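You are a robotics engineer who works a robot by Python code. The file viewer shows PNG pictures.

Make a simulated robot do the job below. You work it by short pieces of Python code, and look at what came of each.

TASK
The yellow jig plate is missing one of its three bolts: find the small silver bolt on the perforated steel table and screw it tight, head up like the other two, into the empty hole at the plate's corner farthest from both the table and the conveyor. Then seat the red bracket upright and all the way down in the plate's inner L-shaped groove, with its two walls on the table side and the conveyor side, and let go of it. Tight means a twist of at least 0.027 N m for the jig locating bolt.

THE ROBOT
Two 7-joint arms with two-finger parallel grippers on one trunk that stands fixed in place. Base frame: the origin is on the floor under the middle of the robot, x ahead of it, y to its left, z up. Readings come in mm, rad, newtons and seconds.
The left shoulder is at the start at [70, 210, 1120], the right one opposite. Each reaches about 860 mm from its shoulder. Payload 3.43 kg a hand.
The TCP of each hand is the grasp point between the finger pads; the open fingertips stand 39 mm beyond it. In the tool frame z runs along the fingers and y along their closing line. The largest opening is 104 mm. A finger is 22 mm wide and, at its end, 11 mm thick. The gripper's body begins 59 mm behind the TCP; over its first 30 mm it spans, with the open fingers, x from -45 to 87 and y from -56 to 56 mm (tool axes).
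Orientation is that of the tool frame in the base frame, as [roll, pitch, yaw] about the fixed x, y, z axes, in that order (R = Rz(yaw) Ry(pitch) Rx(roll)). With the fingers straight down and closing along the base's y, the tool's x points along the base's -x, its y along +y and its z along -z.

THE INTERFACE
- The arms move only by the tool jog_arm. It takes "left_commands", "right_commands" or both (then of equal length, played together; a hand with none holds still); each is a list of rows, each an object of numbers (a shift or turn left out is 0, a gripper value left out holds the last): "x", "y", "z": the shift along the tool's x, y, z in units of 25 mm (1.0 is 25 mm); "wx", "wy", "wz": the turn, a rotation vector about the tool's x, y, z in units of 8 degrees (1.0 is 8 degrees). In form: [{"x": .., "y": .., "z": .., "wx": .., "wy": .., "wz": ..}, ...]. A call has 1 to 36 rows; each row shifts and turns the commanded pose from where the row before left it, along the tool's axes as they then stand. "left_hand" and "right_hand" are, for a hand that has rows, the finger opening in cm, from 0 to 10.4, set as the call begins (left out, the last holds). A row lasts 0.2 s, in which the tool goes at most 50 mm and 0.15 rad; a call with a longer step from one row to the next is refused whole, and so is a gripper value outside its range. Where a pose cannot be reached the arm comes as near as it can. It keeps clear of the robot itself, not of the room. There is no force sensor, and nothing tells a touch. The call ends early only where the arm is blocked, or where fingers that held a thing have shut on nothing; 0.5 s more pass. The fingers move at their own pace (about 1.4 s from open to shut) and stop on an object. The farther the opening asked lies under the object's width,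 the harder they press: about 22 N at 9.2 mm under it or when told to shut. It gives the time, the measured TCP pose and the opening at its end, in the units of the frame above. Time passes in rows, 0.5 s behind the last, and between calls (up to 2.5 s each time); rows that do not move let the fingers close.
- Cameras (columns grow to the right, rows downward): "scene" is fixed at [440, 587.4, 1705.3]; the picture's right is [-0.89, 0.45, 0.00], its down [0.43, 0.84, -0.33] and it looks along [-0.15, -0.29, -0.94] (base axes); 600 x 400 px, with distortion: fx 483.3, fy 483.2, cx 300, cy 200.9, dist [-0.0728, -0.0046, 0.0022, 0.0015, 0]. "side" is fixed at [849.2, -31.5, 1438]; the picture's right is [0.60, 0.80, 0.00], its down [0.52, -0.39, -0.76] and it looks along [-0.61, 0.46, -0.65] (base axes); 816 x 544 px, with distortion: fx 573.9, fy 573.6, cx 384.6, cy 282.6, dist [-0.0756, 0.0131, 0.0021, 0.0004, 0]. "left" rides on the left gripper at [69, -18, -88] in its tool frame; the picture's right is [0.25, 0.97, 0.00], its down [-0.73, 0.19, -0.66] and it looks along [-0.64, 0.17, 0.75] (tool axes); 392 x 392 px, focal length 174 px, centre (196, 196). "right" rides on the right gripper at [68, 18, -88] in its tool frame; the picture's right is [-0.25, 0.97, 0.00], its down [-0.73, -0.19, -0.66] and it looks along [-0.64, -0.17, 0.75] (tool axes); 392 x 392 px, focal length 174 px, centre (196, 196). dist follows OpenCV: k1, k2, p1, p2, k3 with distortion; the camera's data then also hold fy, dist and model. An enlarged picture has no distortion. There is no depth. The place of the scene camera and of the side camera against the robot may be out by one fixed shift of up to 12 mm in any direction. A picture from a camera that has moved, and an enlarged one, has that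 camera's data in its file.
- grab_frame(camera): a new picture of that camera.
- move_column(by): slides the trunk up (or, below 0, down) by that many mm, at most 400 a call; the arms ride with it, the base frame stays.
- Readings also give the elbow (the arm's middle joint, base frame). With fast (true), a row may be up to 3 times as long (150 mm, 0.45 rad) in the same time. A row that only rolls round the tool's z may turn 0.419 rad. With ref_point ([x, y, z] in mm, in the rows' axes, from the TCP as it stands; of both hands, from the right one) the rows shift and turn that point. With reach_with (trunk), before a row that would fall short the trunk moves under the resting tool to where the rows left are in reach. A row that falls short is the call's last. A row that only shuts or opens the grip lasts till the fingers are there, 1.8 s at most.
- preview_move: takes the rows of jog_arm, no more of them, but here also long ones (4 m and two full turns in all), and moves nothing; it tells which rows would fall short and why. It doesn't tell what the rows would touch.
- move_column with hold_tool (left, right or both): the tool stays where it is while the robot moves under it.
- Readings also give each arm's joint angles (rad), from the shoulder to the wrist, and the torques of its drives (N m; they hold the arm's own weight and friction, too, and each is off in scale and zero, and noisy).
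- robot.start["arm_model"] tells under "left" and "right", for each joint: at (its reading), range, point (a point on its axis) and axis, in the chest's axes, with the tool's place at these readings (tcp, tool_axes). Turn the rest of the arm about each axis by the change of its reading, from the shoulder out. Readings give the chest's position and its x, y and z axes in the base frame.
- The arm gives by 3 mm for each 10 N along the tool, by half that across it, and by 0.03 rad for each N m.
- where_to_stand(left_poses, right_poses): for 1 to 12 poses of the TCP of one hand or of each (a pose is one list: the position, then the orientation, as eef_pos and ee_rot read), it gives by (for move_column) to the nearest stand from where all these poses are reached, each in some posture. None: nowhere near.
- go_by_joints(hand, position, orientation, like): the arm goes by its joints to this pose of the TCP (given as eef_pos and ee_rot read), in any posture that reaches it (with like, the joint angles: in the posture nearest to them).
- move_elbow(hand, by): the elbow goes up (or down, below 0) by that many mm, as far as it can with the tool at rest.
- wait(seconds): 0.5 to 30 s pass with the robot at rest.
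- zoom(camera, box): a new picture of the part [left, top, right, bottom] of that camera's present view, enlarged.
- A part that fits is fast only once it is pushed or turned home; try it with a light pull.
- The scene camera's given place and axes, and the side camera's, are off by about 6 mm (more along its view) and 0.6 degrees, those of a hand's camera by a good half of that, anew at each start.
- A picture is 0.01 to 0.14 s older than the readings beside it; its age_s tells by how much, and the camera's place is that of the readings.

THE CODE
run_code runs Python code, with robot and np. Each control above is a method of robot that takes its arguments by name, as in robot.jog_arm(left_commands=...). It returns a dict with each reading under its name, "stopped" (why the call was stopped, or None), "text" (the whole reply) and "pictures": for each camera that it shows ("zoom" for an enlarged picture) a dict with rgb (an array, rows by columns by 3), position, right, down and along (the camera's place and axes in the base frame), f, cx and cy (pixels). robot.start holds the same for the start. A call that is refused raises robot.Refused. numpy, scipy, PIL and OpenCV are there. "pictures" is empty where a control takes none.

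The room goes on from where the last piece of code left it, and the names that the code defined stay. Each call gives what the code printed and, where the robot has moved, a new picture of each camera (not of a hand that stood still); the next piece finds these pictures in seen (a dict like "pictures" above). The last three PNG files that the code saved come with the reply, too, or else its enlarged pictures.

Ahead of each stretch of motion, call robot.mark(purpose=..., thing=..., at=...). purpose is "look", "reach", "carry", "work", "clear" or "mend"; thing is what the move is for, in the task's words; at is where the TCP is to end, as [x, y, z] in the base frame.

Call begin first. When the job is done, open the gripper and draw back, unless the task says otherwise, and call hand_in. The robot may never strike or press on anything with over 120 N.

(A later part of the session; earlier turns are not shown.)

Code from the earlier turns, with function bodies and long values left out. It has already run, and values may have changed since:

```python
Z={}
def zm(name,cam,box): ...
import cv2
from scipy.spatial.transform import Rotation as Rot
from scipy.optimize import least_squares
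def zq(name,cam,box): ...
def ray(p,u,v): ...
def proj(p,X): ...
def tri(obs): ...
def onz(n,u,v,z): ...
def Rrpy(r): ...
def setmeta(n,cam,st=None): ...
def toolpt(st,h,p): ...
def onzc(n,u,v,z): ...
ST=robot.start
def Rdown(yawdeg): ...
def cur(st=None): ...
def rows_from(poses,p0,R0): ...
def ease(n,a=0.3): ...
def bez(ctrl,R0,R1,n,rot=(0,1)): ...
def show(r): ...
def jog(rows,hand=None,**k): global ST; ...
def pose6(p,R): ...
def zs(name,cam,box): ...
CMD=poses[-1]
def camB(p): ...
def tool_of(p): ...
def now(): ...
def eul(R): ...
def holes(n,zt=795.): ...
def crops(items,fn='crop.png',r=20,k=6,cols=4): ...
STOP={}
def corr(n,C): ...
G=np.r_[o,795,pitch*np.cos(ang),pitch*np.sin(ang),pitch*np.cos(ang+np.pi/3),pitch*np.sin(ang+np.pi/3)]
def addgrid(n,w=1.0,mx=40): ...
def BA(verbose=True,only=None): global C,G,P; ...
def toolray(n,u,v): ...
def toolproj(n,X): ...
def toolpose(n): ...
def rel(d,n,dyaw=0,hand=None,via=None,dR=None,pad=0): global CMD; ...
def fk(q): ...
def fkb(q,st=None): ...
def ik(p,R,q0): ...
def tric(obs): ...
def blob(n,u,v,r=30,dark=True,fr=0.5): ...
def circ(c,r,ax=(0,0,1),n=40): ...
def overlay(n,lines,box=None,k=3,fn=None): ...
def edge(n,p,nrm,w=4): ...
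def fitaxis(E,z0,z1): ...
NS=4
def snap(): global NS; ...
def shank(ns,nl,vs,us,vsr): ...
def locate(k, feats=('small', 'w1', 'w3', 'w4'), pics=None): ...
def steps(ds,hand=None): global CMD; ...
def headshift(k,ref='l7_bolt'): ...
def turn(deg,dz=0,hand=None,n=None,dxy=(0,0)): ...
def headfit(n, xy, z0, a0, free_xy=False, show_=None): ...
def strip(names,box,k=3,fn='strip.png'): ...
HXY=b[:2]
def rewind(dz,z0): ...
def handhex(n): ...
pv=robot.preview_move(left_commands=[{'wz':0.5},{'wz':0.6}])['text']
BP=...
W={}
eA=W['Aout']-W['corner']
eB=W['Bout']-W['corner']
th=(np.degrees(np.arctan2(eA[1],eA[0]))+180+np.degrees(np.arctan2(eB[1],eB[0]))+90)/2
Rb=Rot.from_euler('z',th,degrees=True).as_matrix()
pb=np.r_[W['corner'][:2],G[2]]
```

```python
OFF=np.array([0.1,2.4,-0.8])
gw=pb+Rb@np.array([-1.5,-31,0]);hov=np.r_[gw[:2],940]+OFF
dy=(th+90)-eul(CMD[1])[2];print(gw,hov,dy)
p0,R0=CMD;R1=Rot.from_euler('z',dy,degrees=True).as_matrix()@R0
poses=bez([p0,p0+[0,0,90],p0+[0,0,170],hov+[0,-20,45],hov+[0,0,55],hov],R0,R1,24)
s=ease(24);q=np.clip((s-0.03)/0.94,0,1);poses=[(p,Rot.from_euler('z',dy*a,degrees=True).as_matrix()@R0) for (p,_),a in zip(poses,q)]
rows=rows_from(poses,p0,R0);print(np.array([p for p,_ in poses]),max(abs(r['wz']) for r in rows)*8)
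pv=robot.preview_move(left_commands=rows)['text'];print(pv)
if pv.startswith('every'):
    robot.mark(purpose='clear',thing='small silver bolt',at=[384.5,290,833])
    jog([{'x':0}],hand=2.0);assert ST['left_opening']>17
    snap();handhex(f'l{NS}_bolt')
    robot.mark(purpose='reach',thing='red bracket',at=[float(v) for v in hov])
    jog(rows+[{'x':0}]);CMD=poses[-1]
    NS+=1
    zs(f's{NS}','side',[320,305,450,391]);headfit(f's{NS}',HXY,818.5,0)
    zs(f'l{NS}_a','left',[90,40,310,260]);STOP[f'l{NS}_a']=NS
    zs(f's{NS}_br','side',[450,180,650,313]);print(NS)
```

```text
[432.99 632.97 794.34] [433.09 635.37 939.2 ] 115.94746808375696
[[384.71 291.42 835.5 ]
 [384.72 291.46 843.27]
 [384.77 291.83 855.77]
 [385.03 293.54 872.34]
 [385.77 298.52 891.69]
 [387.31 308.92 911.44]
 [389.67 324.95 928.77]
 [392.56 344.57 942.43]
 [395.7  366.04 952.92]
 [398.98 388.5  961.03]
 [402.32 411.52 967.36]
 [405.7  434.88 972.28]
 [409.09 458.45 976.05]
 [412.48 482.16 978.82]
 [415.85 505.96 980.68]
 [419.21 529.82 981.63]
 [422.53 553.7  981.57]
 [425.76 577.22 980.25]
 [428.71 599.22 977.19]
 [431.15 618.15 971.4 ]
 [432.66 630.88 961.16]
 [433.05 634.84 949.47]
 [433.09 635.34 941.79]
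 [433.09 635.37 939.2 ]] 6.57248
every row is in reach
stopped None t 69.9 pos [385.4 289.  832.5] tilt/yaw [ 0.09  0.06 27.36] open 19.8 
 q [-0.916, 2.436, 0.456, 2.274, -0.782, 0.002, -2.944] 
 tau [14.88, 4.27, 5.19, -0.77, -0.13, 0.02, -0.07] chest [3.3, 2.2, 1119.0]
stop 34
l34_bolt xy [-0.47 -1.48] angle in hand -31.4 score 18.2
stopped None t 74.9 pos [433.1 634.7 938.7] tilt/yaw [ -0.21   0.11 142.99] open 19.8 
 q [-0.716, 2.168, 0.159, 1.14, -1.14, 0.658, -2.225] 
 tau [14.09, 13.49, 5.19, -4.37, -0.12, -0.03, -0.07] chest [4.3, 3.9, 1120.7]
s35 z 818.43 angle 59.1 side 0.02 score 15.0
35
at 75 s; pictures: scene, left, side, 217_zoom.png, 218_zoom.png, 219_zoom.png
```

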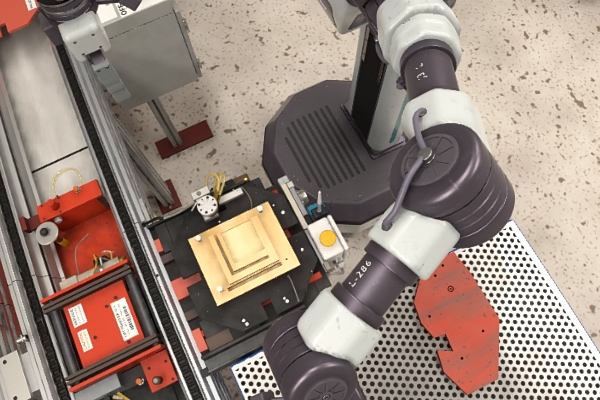

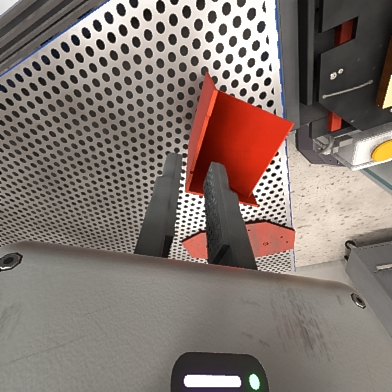

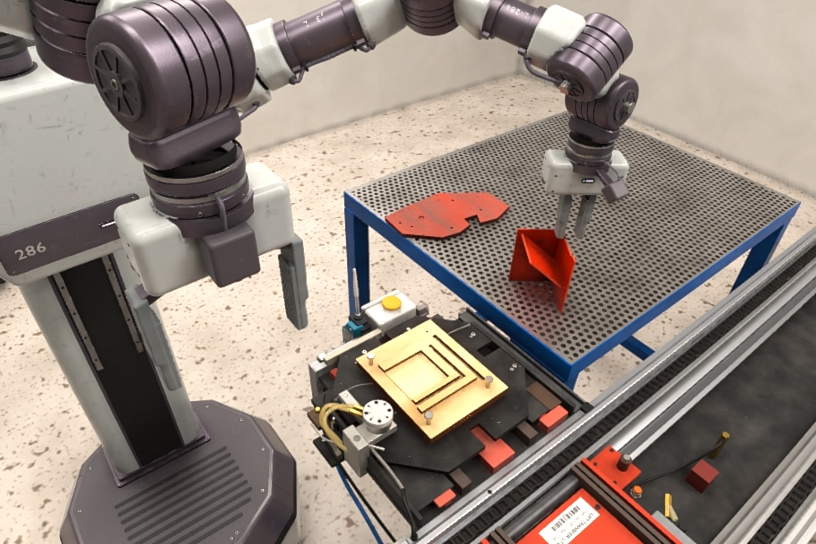

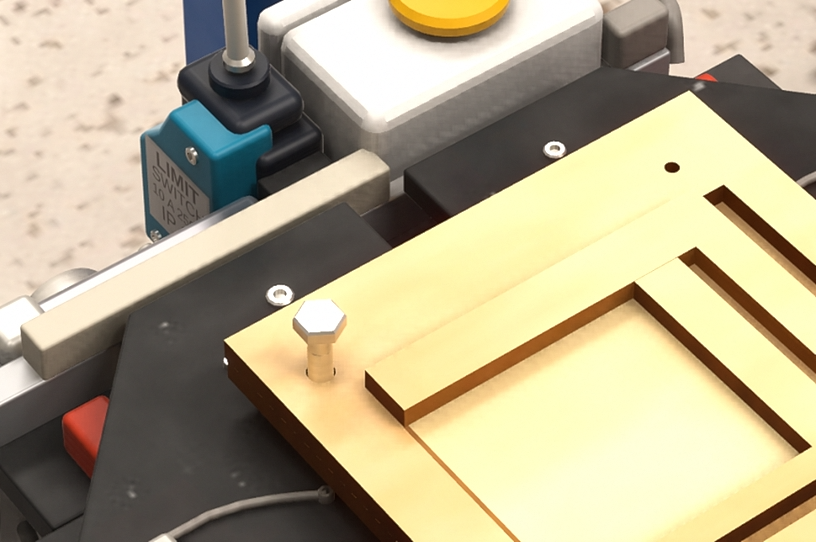

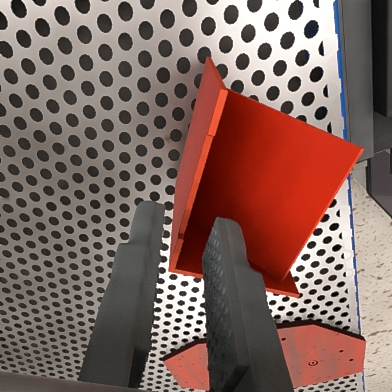

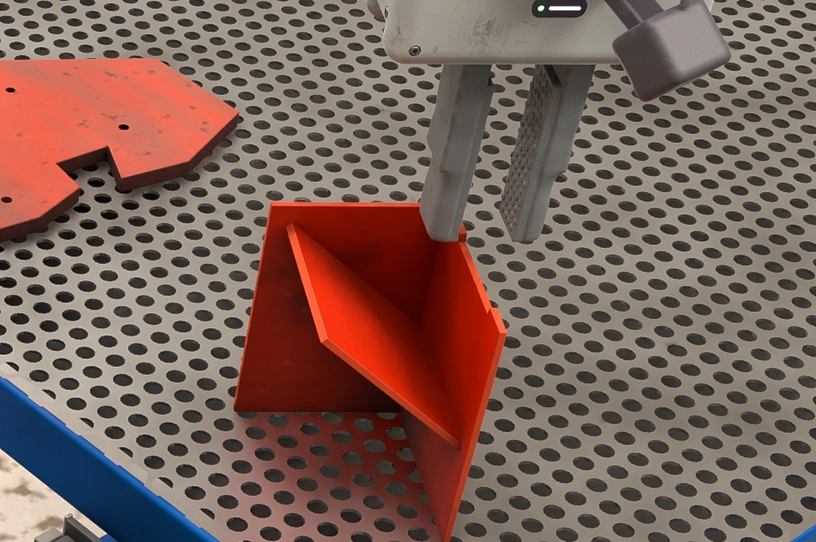

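```python
zs('l35_b','left',[130,20,270,160]);STOP['l35_b']=35
zs('l35_c','left',[165,65,305,215]);STOP['l35_c']=35
def locgrid(k,pics):
    key=('L',k);C[key]=np.zeros(6);O=[]
    for n in pics:
        h=holes(n,G[2]);ij=(h[:,:2]-G[:2])@np.linalg.inv(G[3:].reshape(2,2));I=np.round(ij);ok=np.abs(ij-I).max(1)<0.3
        O.append((n,np.c_[G[:2]+I[ok]@G[3:].reshape(2,2),np.full(ok.sum(),G[2])],h[ok,3:5]))
    def f(x):
        C[key]=x;return np.r_[np.concatenate([(proj(corr(n,C),X)-uv).ravel()/0.5 for n,X,uv in O]),x[:3]/1.5,x[3:]/0.1]
    s=least_squares(f,np.zeros(6),loss='soft_l1');C[key]=s.x;print([len(o[1]) for o in O],s.x,s.fun.std()*.5);return toolpose(pics[0])
pt,Rt=locgrid(35,['l35_b']);print(pt,eul(Rt))
TIP=np.array([-0.4,-2.95,23.6])
print('tip in bracket frame',Rb.T@(pt+Rt@TIP-pb))
def brlines(R,p,LA=74,LB=85,H=108,t=3):
    fp=np.array([[0,0],[-LA,0],[-LA,-t],[-t,-t],[-t,-LB],[0,-LB],[0,0.]]);L=[np.c_[fp,np.zeros(7)],np.c_[fp,np.full(7,H)]]+[np.array([[*a,0],[*a,H]]) for a in fp[:-1]]
    L.append(np.array([[-3,-3,47.1],[-64.7,-3,99.7],[-64.7,-78.3,99.7],[-3,-78.3,47.1]]))
    return [p+l@R.T for l in L]
overlay('l35_c',brlines(Rb,pb),None,2,'o1.png');overlay('s35_br',brlines(Rb,pb),(200,150,560,542),2,'o2.png')
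```

```text
[79] [ 1.46  0.45 -1.27  0.03  0.06 -0.05] 0.11005195990314293
[433.39 629.93 937.64] [ -0.12   0.28 143.09]
tip in bracket frame [ -0.69 -32.87 119.71]
at 75 s; pictures: o1.png, o2.png
```

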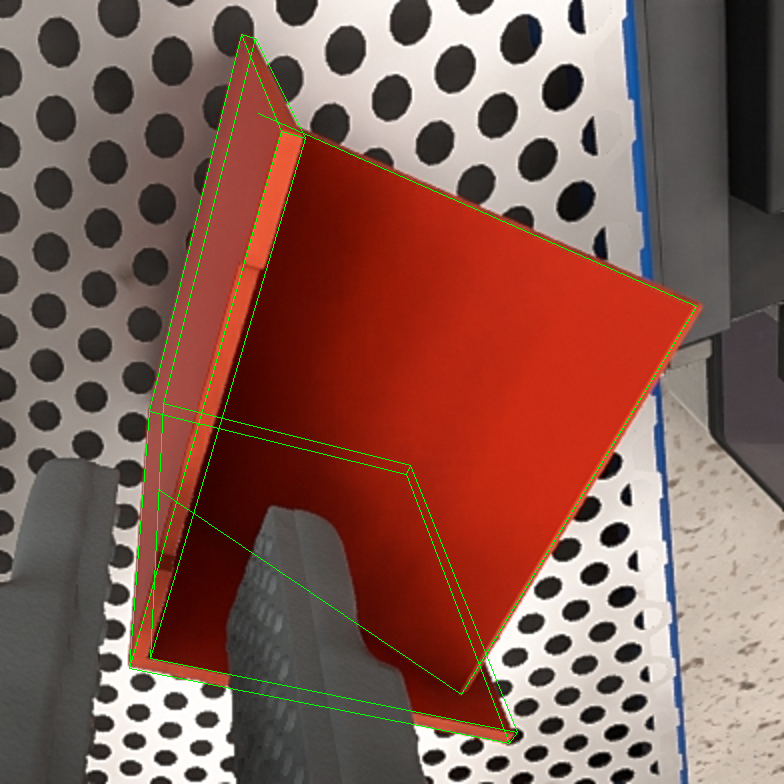

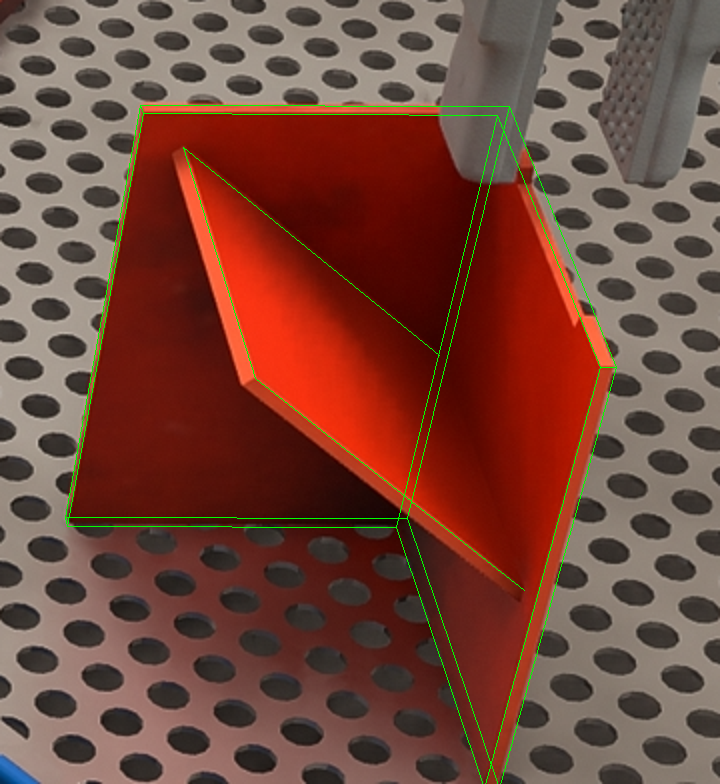

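```python
d=Rb@np.array([-0.8,2.9,-46.2])
robot.mark(purpose='reach',thing='red bracket',at=[float(v) for v in CMD[0]+d])
rel(d,6)
NS=36;zs('l36_b','left',[110,10,290,190]);STOP['l36_b']=36
pt,Rt=locgrid(36,['l36_b']);tb=Rb.T@(pt+Rt@TIP-pb);print('tip in bracket frame',tb,eul(Rt))
if abs(tb[0]+1.5)<1.5:
    jog([{'x':0}],hand=0)
    NS=37;zs('l37_b','left',[110,10,290,190]);STOP['l37_b']=37
    zs('l37_c','left',[160,70,360,270]);STOP['l37_c']=37
    zs('s37_br','side',[450,180,650,313])
    pt,Rt=locgrid(37,['l37_b']);print(Rb.T@(pt+Rt@TIP-pb),eul(Rt))
```

```text
stopped None t 76.5 pos [430.  636.3 893.1] tilt/yaw [ -0.21   0.11 142.93] open 19.8 
 q [-0.791, 2.117, 0.185, 1.176, -1.052, 0.593, -2.173] 
 tau [13.52, 12.94, 5.29, -4.16, -0.05, -0.04, -0.06] chest [4.1, 3.9, 1120.8]
CMD [430.29 636.46 893.  ] [  0.     0.   143.15]
[89] [ 2.09 -0.58 -0.21  0.09  0.06  0.01] 0.11024197032682559
tip in bracket frame [ -2.   -29.51  74.66] [ -0.2    0.31 143.01]
stopped None t 77.3 pos [430.5 634.8 893.2] tilt/yaw [ -0.09   0.11 142.93] open 2.6 
 q [-0.791, 2.115, 0.183, 1.176, -1.052, 0.593, -2.173] 
 tau [12.73, 13.7, 5.27, -4.68, -0.16, 0.14, -0.11] chest [4.2, 3.9, 1120.7]
[96] [ 1.67  0.51 -1.11  0.06  0.1  -0.05] 0.12005195069027744
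[ -2.51 -29.16  74.19] [ -0.1    0.32 143.02]
at 77 s; pictures: scene, left, side, 226_zoom.png, 227_zoom.png, 228_zoom.png
```

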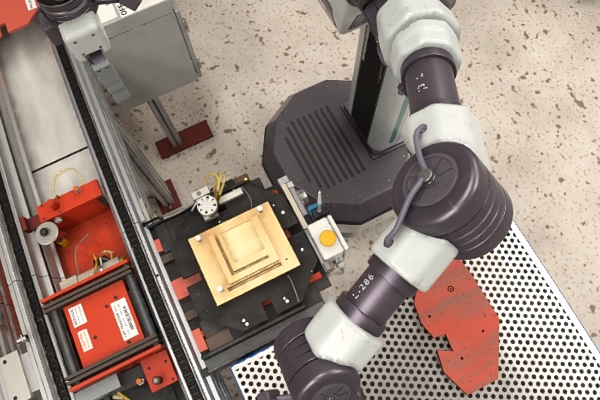

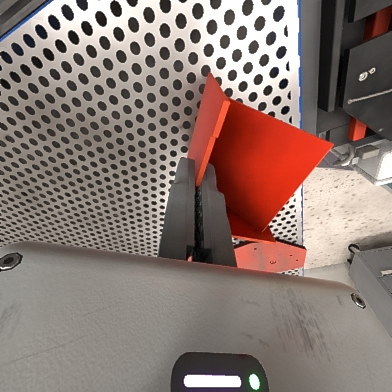

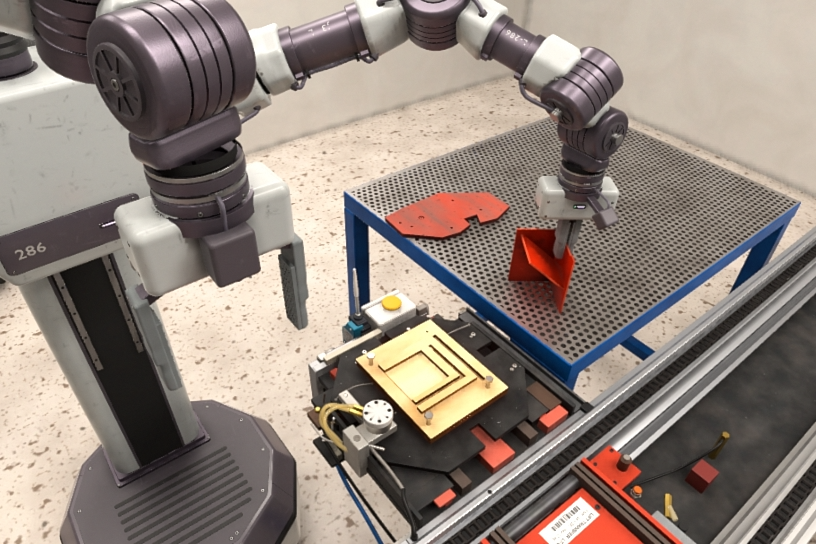

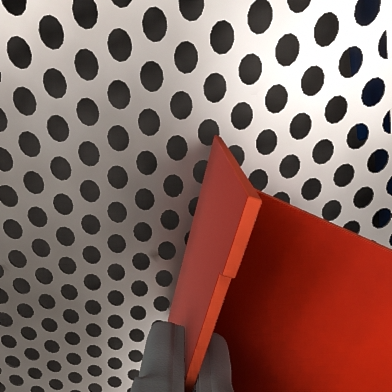

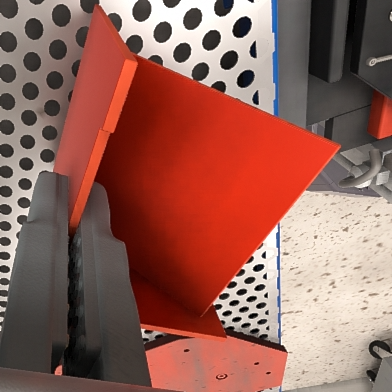

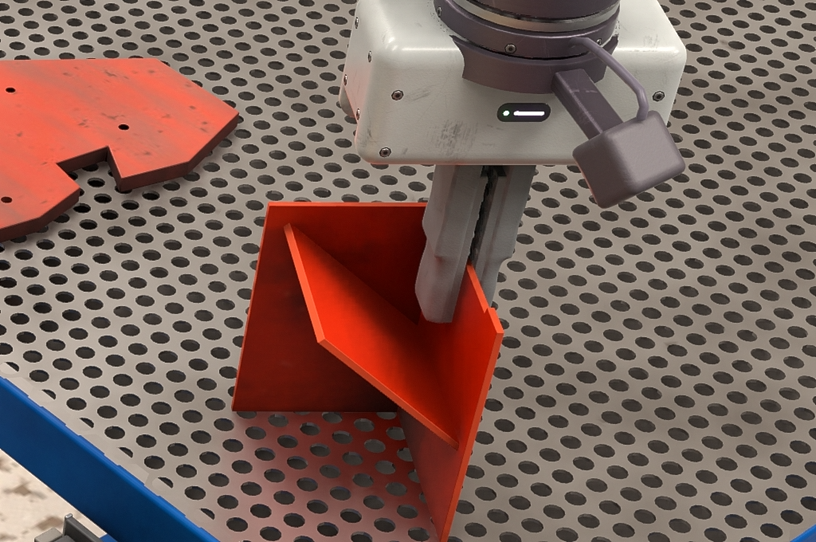

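```python
p0,R0=CMD;hov=np.array([483.7,352.55,914]);dy=-53.2;R1=Rot.from_euler('z',dy,degrees=True).as_matrix()@R0
poses=bez([p0,p0+[0,0,90],p0+[0,0,75],hov+[0,0,55],hov+[0,0,70],hov],R0,R1,22,rot=(0.05,0.9))
rows=rows_from(poses,p0,R0);print(np.array([p for p,_ in poses]))
pv=robot.preview_move(left_commands=rows)['text'];print(pv)
def snapb():
    global NS
    NS+=1;k=NS
    zs(f'l{k}_a','left',[90,10,370,290]);STOP[f'l{k}_a']=k
    zs(f'l{k}_c','left',[160,70,360,270]);STOP[f'l{k}_c']=k
    zs(f'c{k}','scene',[180,190,315,300])
    zs(f'l{k}_b','left',[130,45,270,185]);STOP[f'l{k}_b']=k
    zs(f's{k}','side',[335,290,545,430]);print('stop',k)
if pv.startswith('every'):
    robot.mark(purpose='carry',thing='red bracket',at=[float(v) for v in hov])
    jog(rows+[{'x':0}]);CMD=poses[-1]
    snapb()
```

```text
[[430.29 636.46 895.58]
 [430.29 636.43 903.12]
 [430.37 636.   915.19]
 [430.86 633.42 930.87]
 [432.68 623.72 946.7 ]
 [436.01 606.02 956.8 ]
 [439.86 585.57 962.18]
 [443.81 564.61 965.27]
 [447.78 543.5  967.17]
 [451.76 522.35 968.34]
 [455.74 501.17 969.  ]
 [459.72 479.99 969.25]
 [463.71 458.8  969.1 ]
 [467.69 437.62 968.48]
 [471.67 416.48 967.18]
 [475.62 395.48 964.73]
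 [479.36 375.63 959.98]
 [482.31 359.96 950.3 ]
 [483.5  353.64 935.99]
 [483.68 352.63 924.01]
 [483.7  352.55 916.53]
 [483.7  352.55 914.  ]]
every row is in reach
stopped None t 82.2 pos [483.7 351.7 913.2] tilt/yaw [-0.03 -0.23 90.22] open 2.6 
 q [-0.798, 2.416, 0.501, 1.857, -0.953, 0.389, -2.189] 
 tau [17.04, 6.23, 6.64, -3.14, -0.16, -0.09, -0.06] chest [4.8, 2.1, 1120.4]
stop 38
at 82 s; pictures: scene, left, side, 234_zoom.png, 235_zoom.png, 236_zoom.png
```

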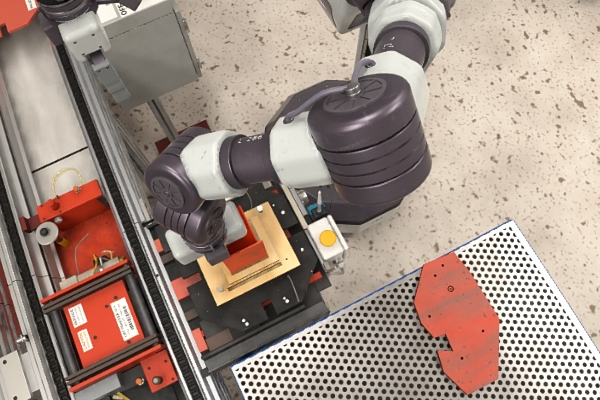

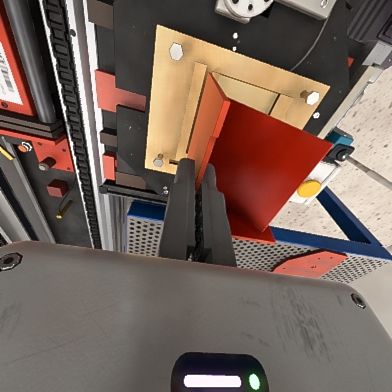

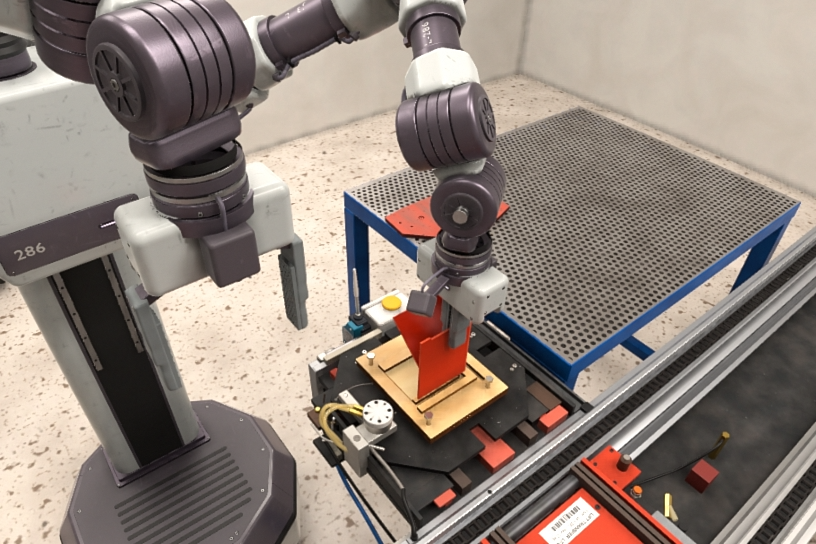

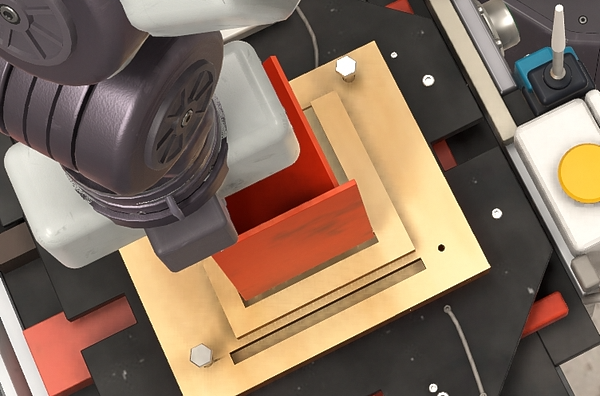

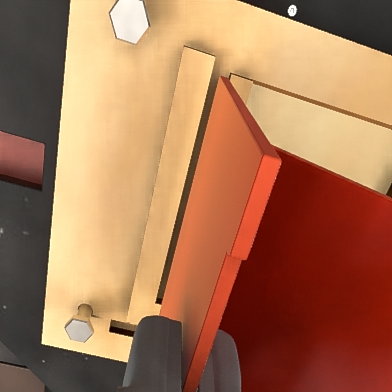

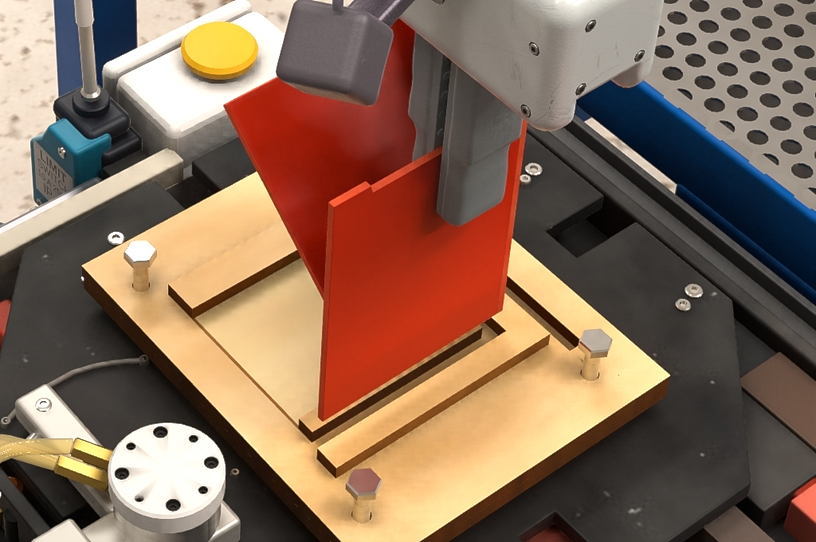

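```python
def locpts(k,obs):
    key=('L',k)
    def f(x):
        C[key]=x;return np.r_[np.concatenate([(proj(corr(n,C),P[a])-[u,v])/0.7 for a,n,u,v in obs]),x[:3]/1.5,x[3:]/0.1]
    s=least_squares(f,np.zeros(6),loss='soft_l1');C[key]=s.x;print(s.x,np.round(s.fun[:-6]*.7,1));return toolpose(obs[0][1])
pt,Rt=locpts(38,[('g5','l38_b',215,56),('g6','l38_b',184,47),('g4','l38_b',230,74.5),('g7','l38_b',128,322),('g2','l38_b',156,303),('cC','l38_b',41,346),('b1','l38_b',79,330)])
def fitbr(obs,x0=(485,379,815,0,0,0)):
    def f(x):
        R=Rot.from_euler('xyz',x[3:],degrees=True).as_matrix()
        return np.concatenate([proj(corr(n,C),x[:3]+R@np.array(X,float))-[u,v] for X,n,u,v in obs])
    s=least_squares(f,np.array(x0,float),loss='soft_l1');print('bracket',s.x,np.round(s.fun,1));R=Rot.from_euler('xyz',s.x[3:],degrees=True).as_matrix()
    print(' A end',s.x[:3]+R@[-74,0,0],' B end',s.x[:3]+R@[0,-85,0]);return R,s.x[:3]
obs=[([0,-85,0],'s38',324,420),([0,0,0],'s38',503,310),([0,-85,108],'s38',333,206),([-3,-85,108],'s38',328,201),([-66.6,-78.3,97.4],'s38',223,105),
([0,0,0],'c38',244,301),([-74,0,0],'c38',373,236),([-74,0,108],'c38',357,184),([-74,-3,108],'c38',354,179),
([0,-85,0],'l38_b',221,76),([0,-85,108],'l38_b',263,153),([-3,-85,108],'l38_b',281,159)]
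Rq,pq=fitbr(obs)
gr=[np.array([[409.7,374.65,805.3],[409.7,380.68,805.3],[486.6,380.65,805.3],[486.6,290.8,805.3]]),np.array([[409.7,374.65,805.3],[480.4,374.65,805.3],[480.2,294.2,805.3]])]
overlay('s38',brlines(Rq,pq)+gr,(200,80,600,500),2,'o1.png');overlay('c38',brlines(Rq,pq)+gr,(190,130,430,350),4,'o2.png');overlay('l38_b',brlines(Rq,pq)+gr,(100,20,330,350),3,'o3.png')
```

```text
[ 0.46 -0.76 -2.02  0.04 -0.03  0.1 ] [-0.1 -0.   0.1 -0.3  1.7  0.4 -1.1 -0.4 -0.5  0.4  0.9 -2.2 -0.5  1. ]
bracket [485.2  379.39 816.74   0.62   0.2   -0.27] [-1.8  1.4  0.9 -0.8  0.4  1.4 -0.6  0.8  0.3 -0.5  0.7 -0.6  1.3  0.7 -2.1 -0.2 -1.8 -0.9 -1.3 -0.9 -0.2  0.5  1.4  0.6]
 A end [411.2  379.74 817.  ]  B end [484.8  294.39 815.82]
at 82 s; pictures: o1.png, o2.png, o3.png
```

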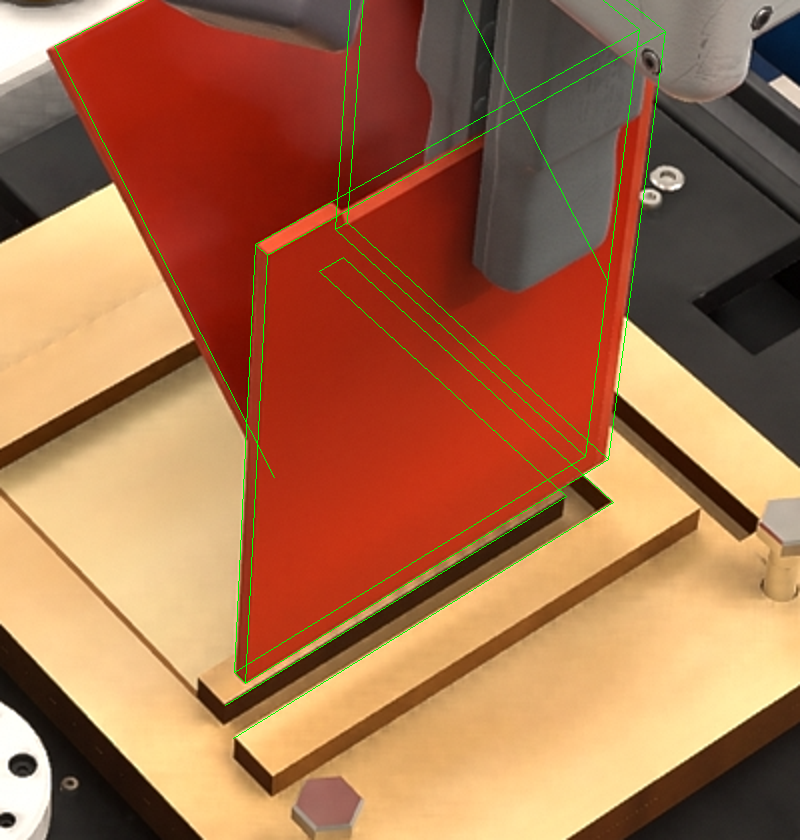

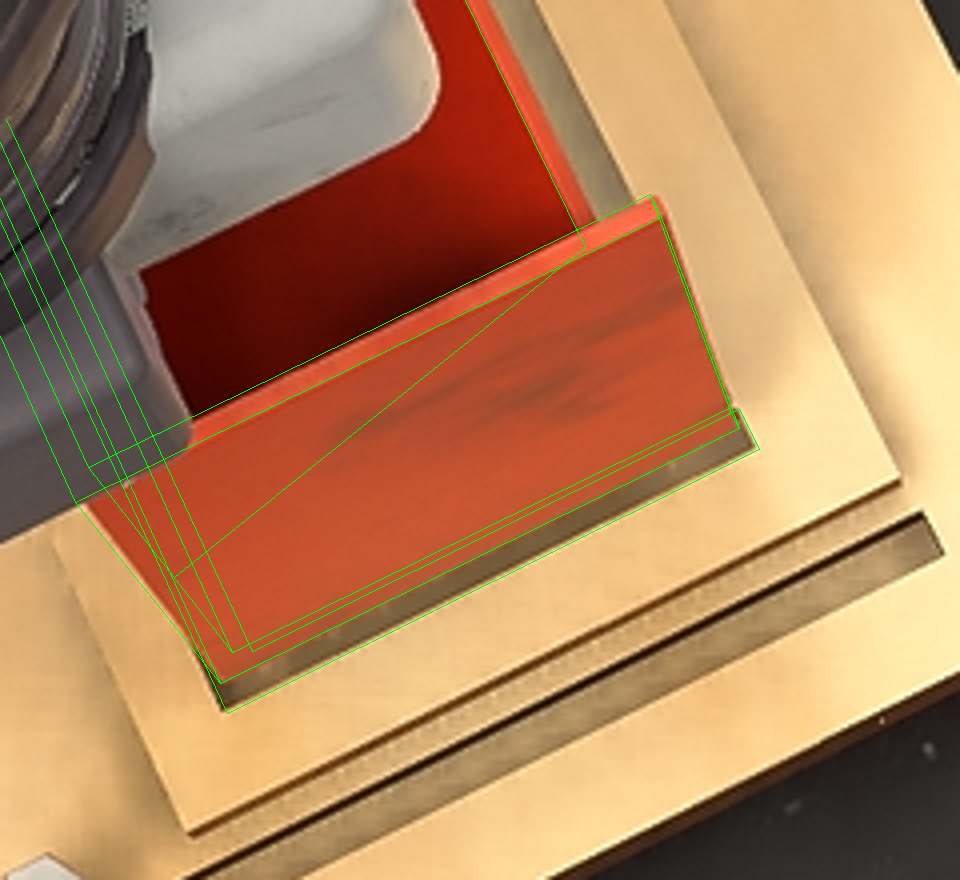

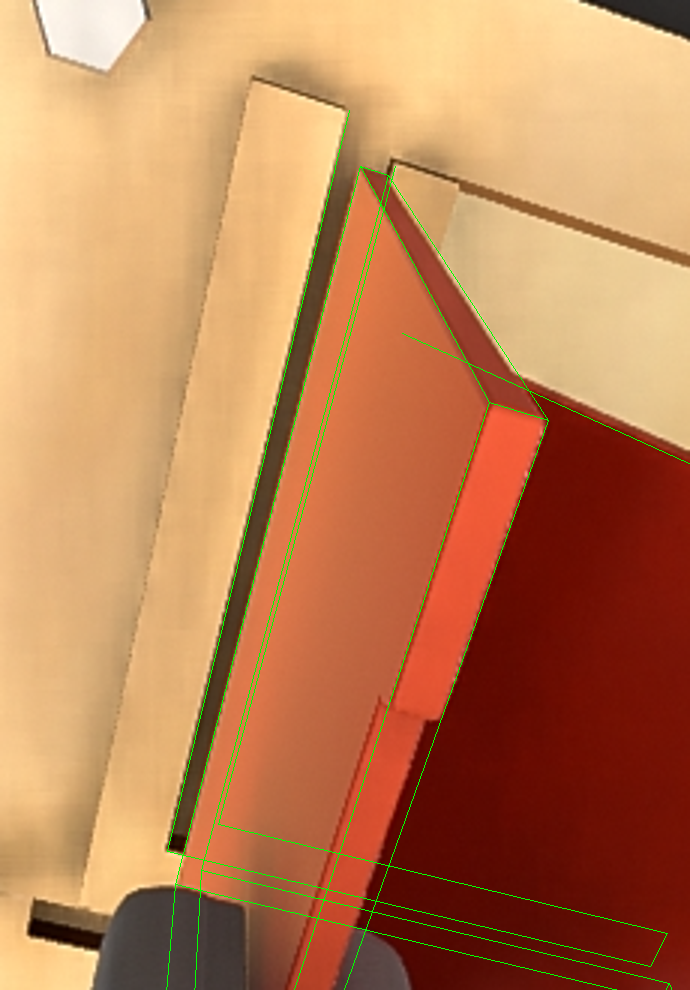

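```python
robot.mark(purpose='carry',thing='red bracket',at=[483.6,351.5,897])
rel([-0.1,-0.4,-9.5],4)
snapb()
def track(obs,k0,k1,r=9,s=45):
    out=[]
    for X,n,u,v in obs:
        n1=n.replace(str(k0),str(k1));A=Z[n]['rgb'].astype(np.float32);B=Z[n1]['rgb'].astype(np.float32)
        f=lambda I:cv2.copyMakeBorder(np.clip(((I[...,0]-I[...,1])/(I[...,0]+10)-0.3)/0.2,0,1),80,80,80,80,cv2.BORDER_REPLICATE)
        out.append((X,n1,u,v))
    return out
pe=pq+[-0.1,-0.4,-9.5]
overlay(f's{NS}',brlines(Rq,pe)+gr,(200,80,600,500),2,'o1.png');overlay(f'c{NS}',brlines(Rq,pe)+gr,(190,130,430,350),4,'o2.png');overlay(f'l{NS}_b',[],(100,20,330,350),3,'o3.png')
```

```text
stopped None t 83.1 pos [483.3 351.  904.3] tilt/yaw [-0.03 -0.23 90.22] open 2.6 
 q [-0.82, 2.416, 0.501, 1.859, -0.939, 0.372, -2.182] 
 tau [17.29, 6.11, 6.4, -3.1, -0.07, 0.03, -0.05] chest [5.0, 2.1, 1120.4]
CMD [483.6  352.15 904.5 ] [ 0.    0.   89.95]
stop 39
at 83 s; pictures: scene, left, side, o1.png, o2.png, o3.png
```

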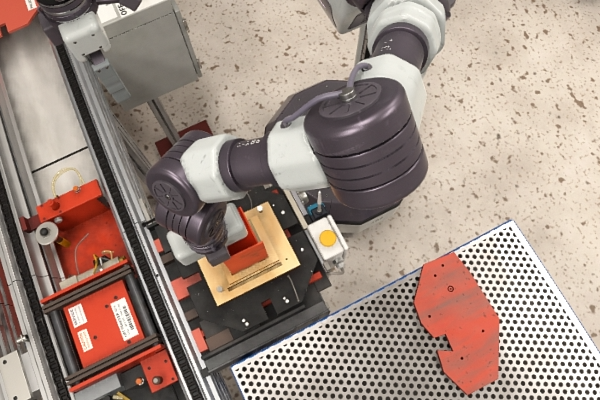

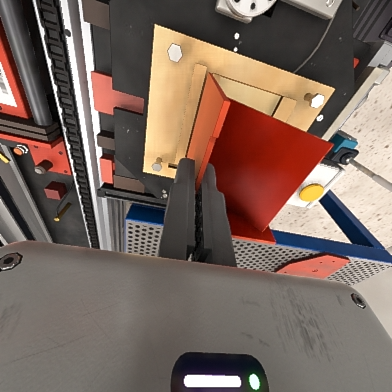

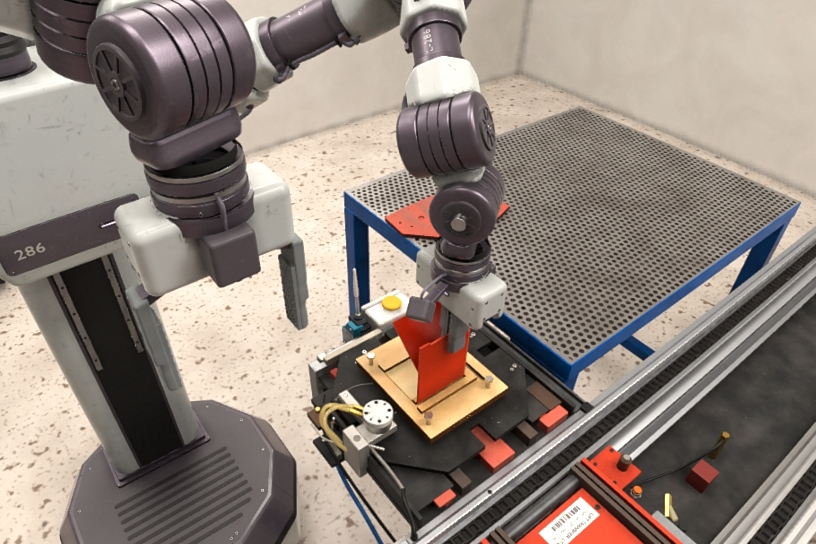

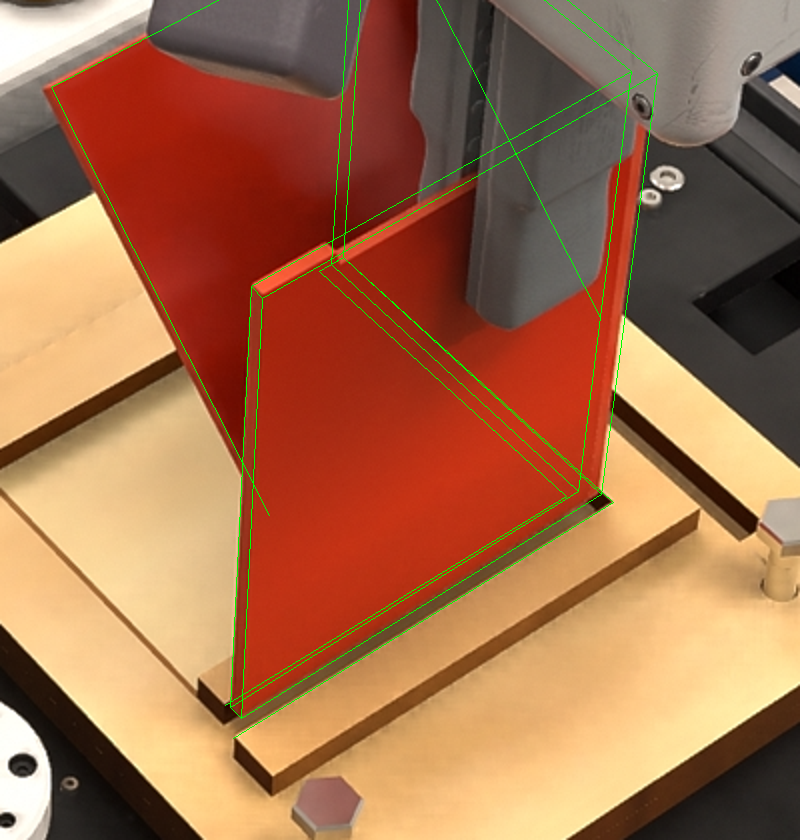

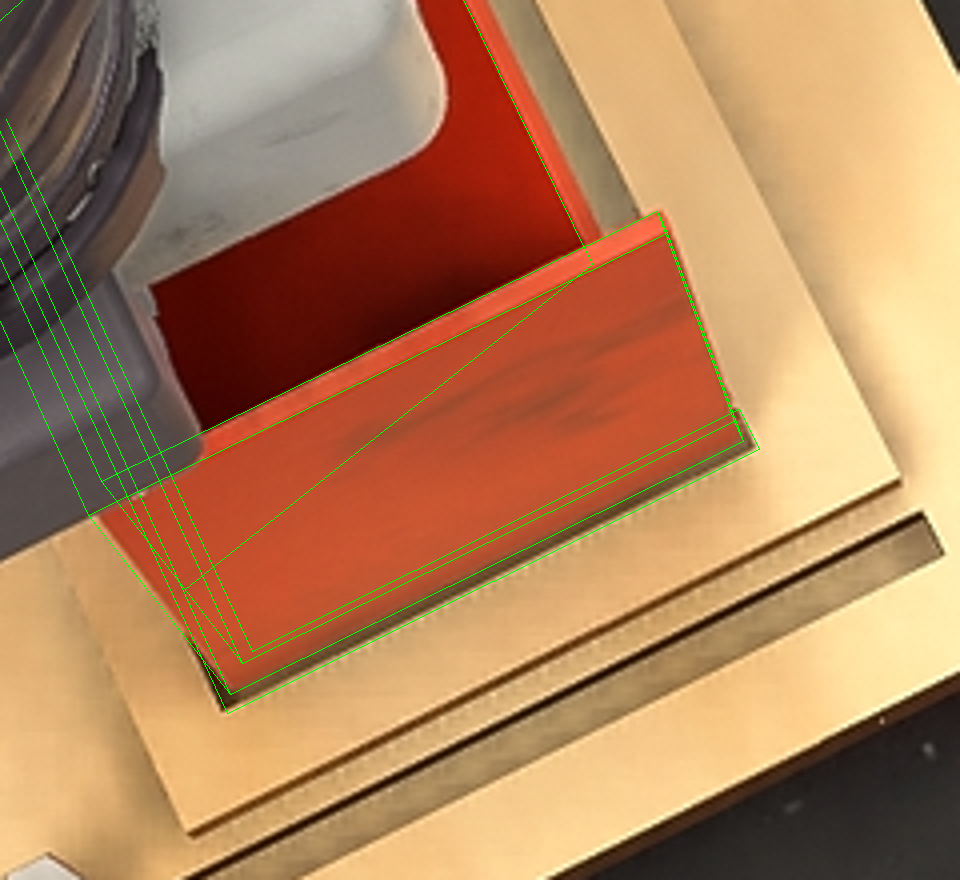

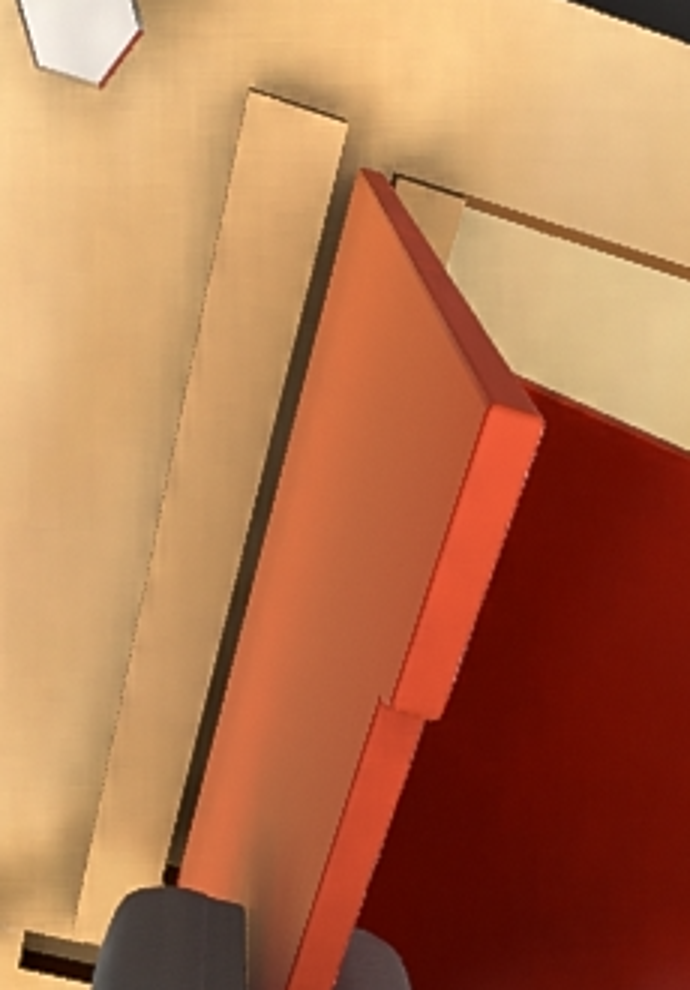

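```python
robot.mark(purpose='work',thing='red bracket',at=[483.6,351.5,896.5])
rel([0.15,0,-10.5],5)
snapb()
pe=np.array([485.1,379,799.55]);Re=Rot.from_euler('z',-0.27,degrees=True).as_matrix()
overlay(f's{NS}',brlines(Re,pe),(200,100,600,520),2,'o1.png');overlay(f'c{NS}',brlines(Re,pe),(190,130,430,350),4,'o2.png');overlay(f'l{NS}_b',[],(100,20,330,350),3,'o3.png')
```

```text
stopped None t 84.4 pos [483.4 350.8 897.6] tilt/yaw [ 0.09  0.23 90.05] open 3.2 
 q [-0.838, 2.416, 0.497, 1.85, -0.923, 0.367, -2.185] 
 tau [14.56, 6.71, 5.7, -3.1, -0.04, -0.23, -0.1] chest [4.4, 1.7, 1119.4]
CMD [483.75 352.15 894.  ] [ 0.    0.   89.95]
stop 40
at 84 s; pictures: scene, left, side, o1.png, o2.png, o3.png
```

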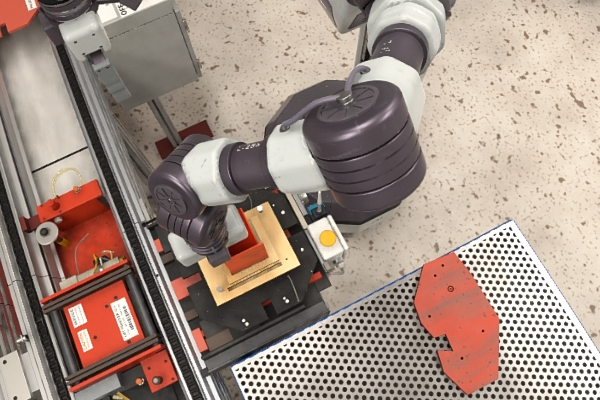

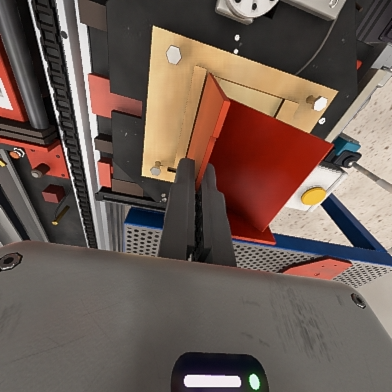

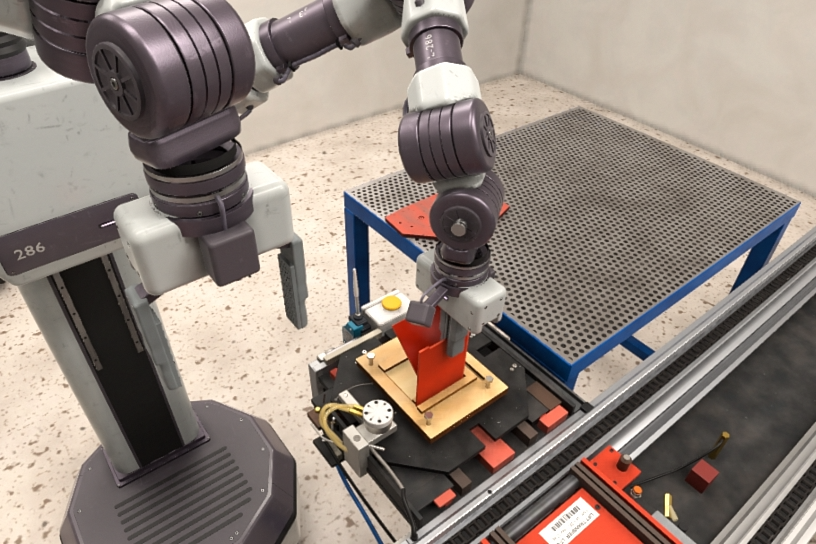

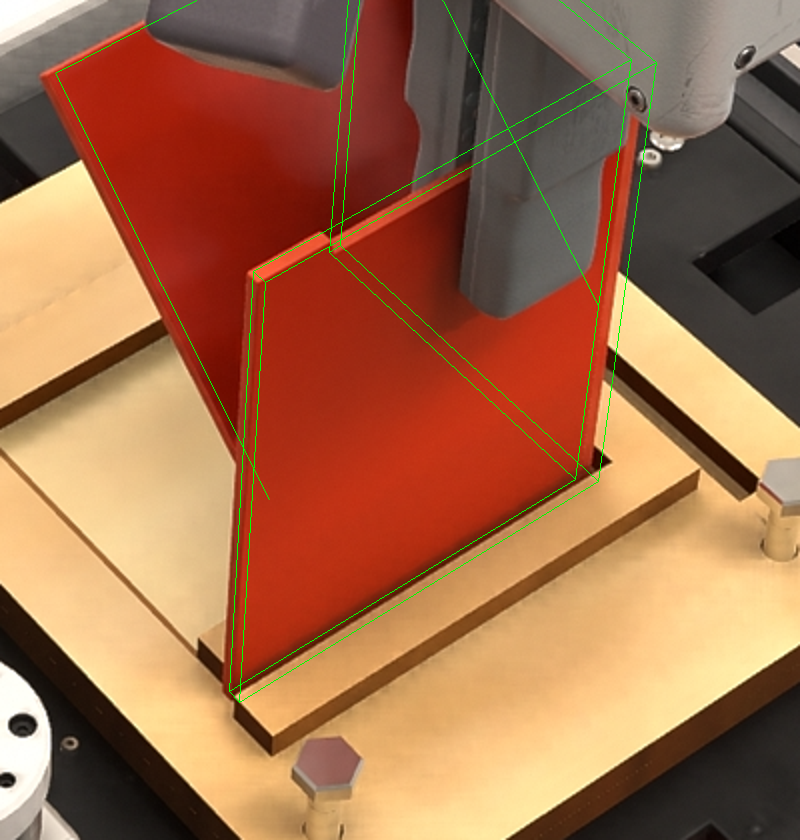

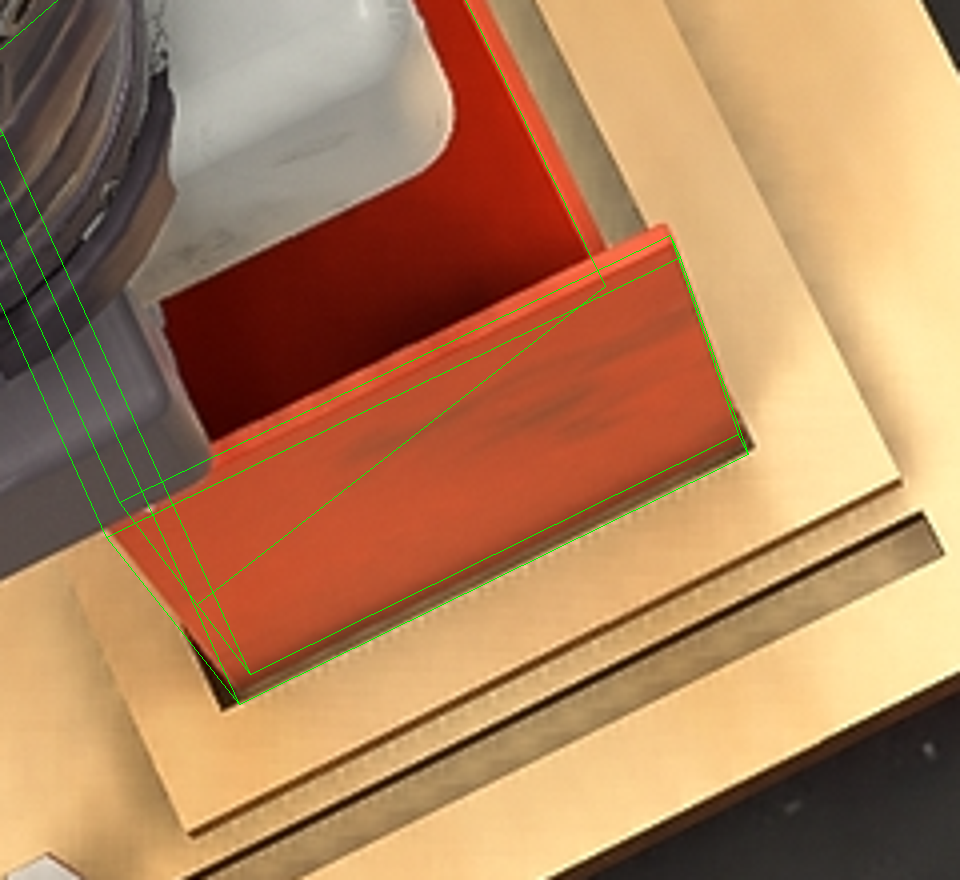

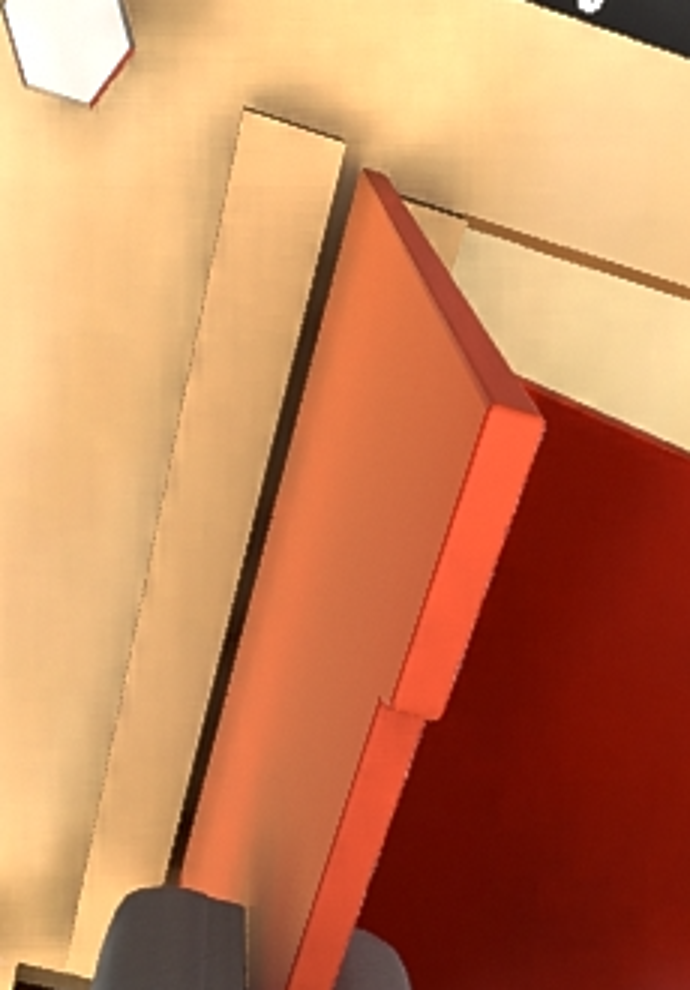

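```python
o3=lambda x,y:(100+x/3-.5,20+y/3-.5);o1=lambda x,y:(200+x/2-.5,100+y/2-.5);o2=lambda x,y:(190+x/4-.5,130+y/4-.5)
pt,Rt=locpts(40,[('g5','l40_b',*o3(346,144)),('g6','l40_b',*o3(244,109))]+[('w4',*blob('l40_a',*proj(corr('l40_a',C),P['w4']),8,False))]+[('b2',*blob('l40_a',*proj(corr('l40_a',C),P['b2']),9,False))][:0])
obs=[([0,-85,108],'s40',*o1(259,283)),([-3,-85,108],'s40',*o1(247,272)),([-66.6,-78.3,97.4],'s40',*o1(40,75)),([-3,-85,0],'s40',*o1(224,692)),
([-74,0,108],'c40',*o2(676,244)),([-74,-3,108],'c40',*o2(667,223)),
([0,-85,0],'l40_b',*o3(365,169)),([0,-85,108],'l40_b',*o3(492,404)),([-3,-85,108],'l40_b',*o3(546,419))]
Rq2,pq2=fitbr(obs,(485,379,800,0,0,0))
zs('s40z','side',[385,365,465,418]);zs('l40z','left',[180,50,245,115])
```

```text
l40_a [329.4 126.1] [3.5 4.9]
l40_a [126.   64.3] [0.  2.8]
[ 1.9   0.54 -2.08  0.01  0.16 -0.04] [-0.9 -0.4  0.4  1.5  1.8 -4. ]
bracket [484.43 377.73 800.4    0.16   0.33  -0.28] [-0.6  0.5 -0.5  0.4  0.4  0.5 -1.4 -0.7 -0.3 -0.2 -0.8 -0.4 -1.1 -0.  -0.5  0.   0.7  1. ]
 A end [410.43 378.09 800.82]  B end [484.02 292.74 800.17]
at 84 s; pictures: 252_zoom.png, 253_zoom.png
```

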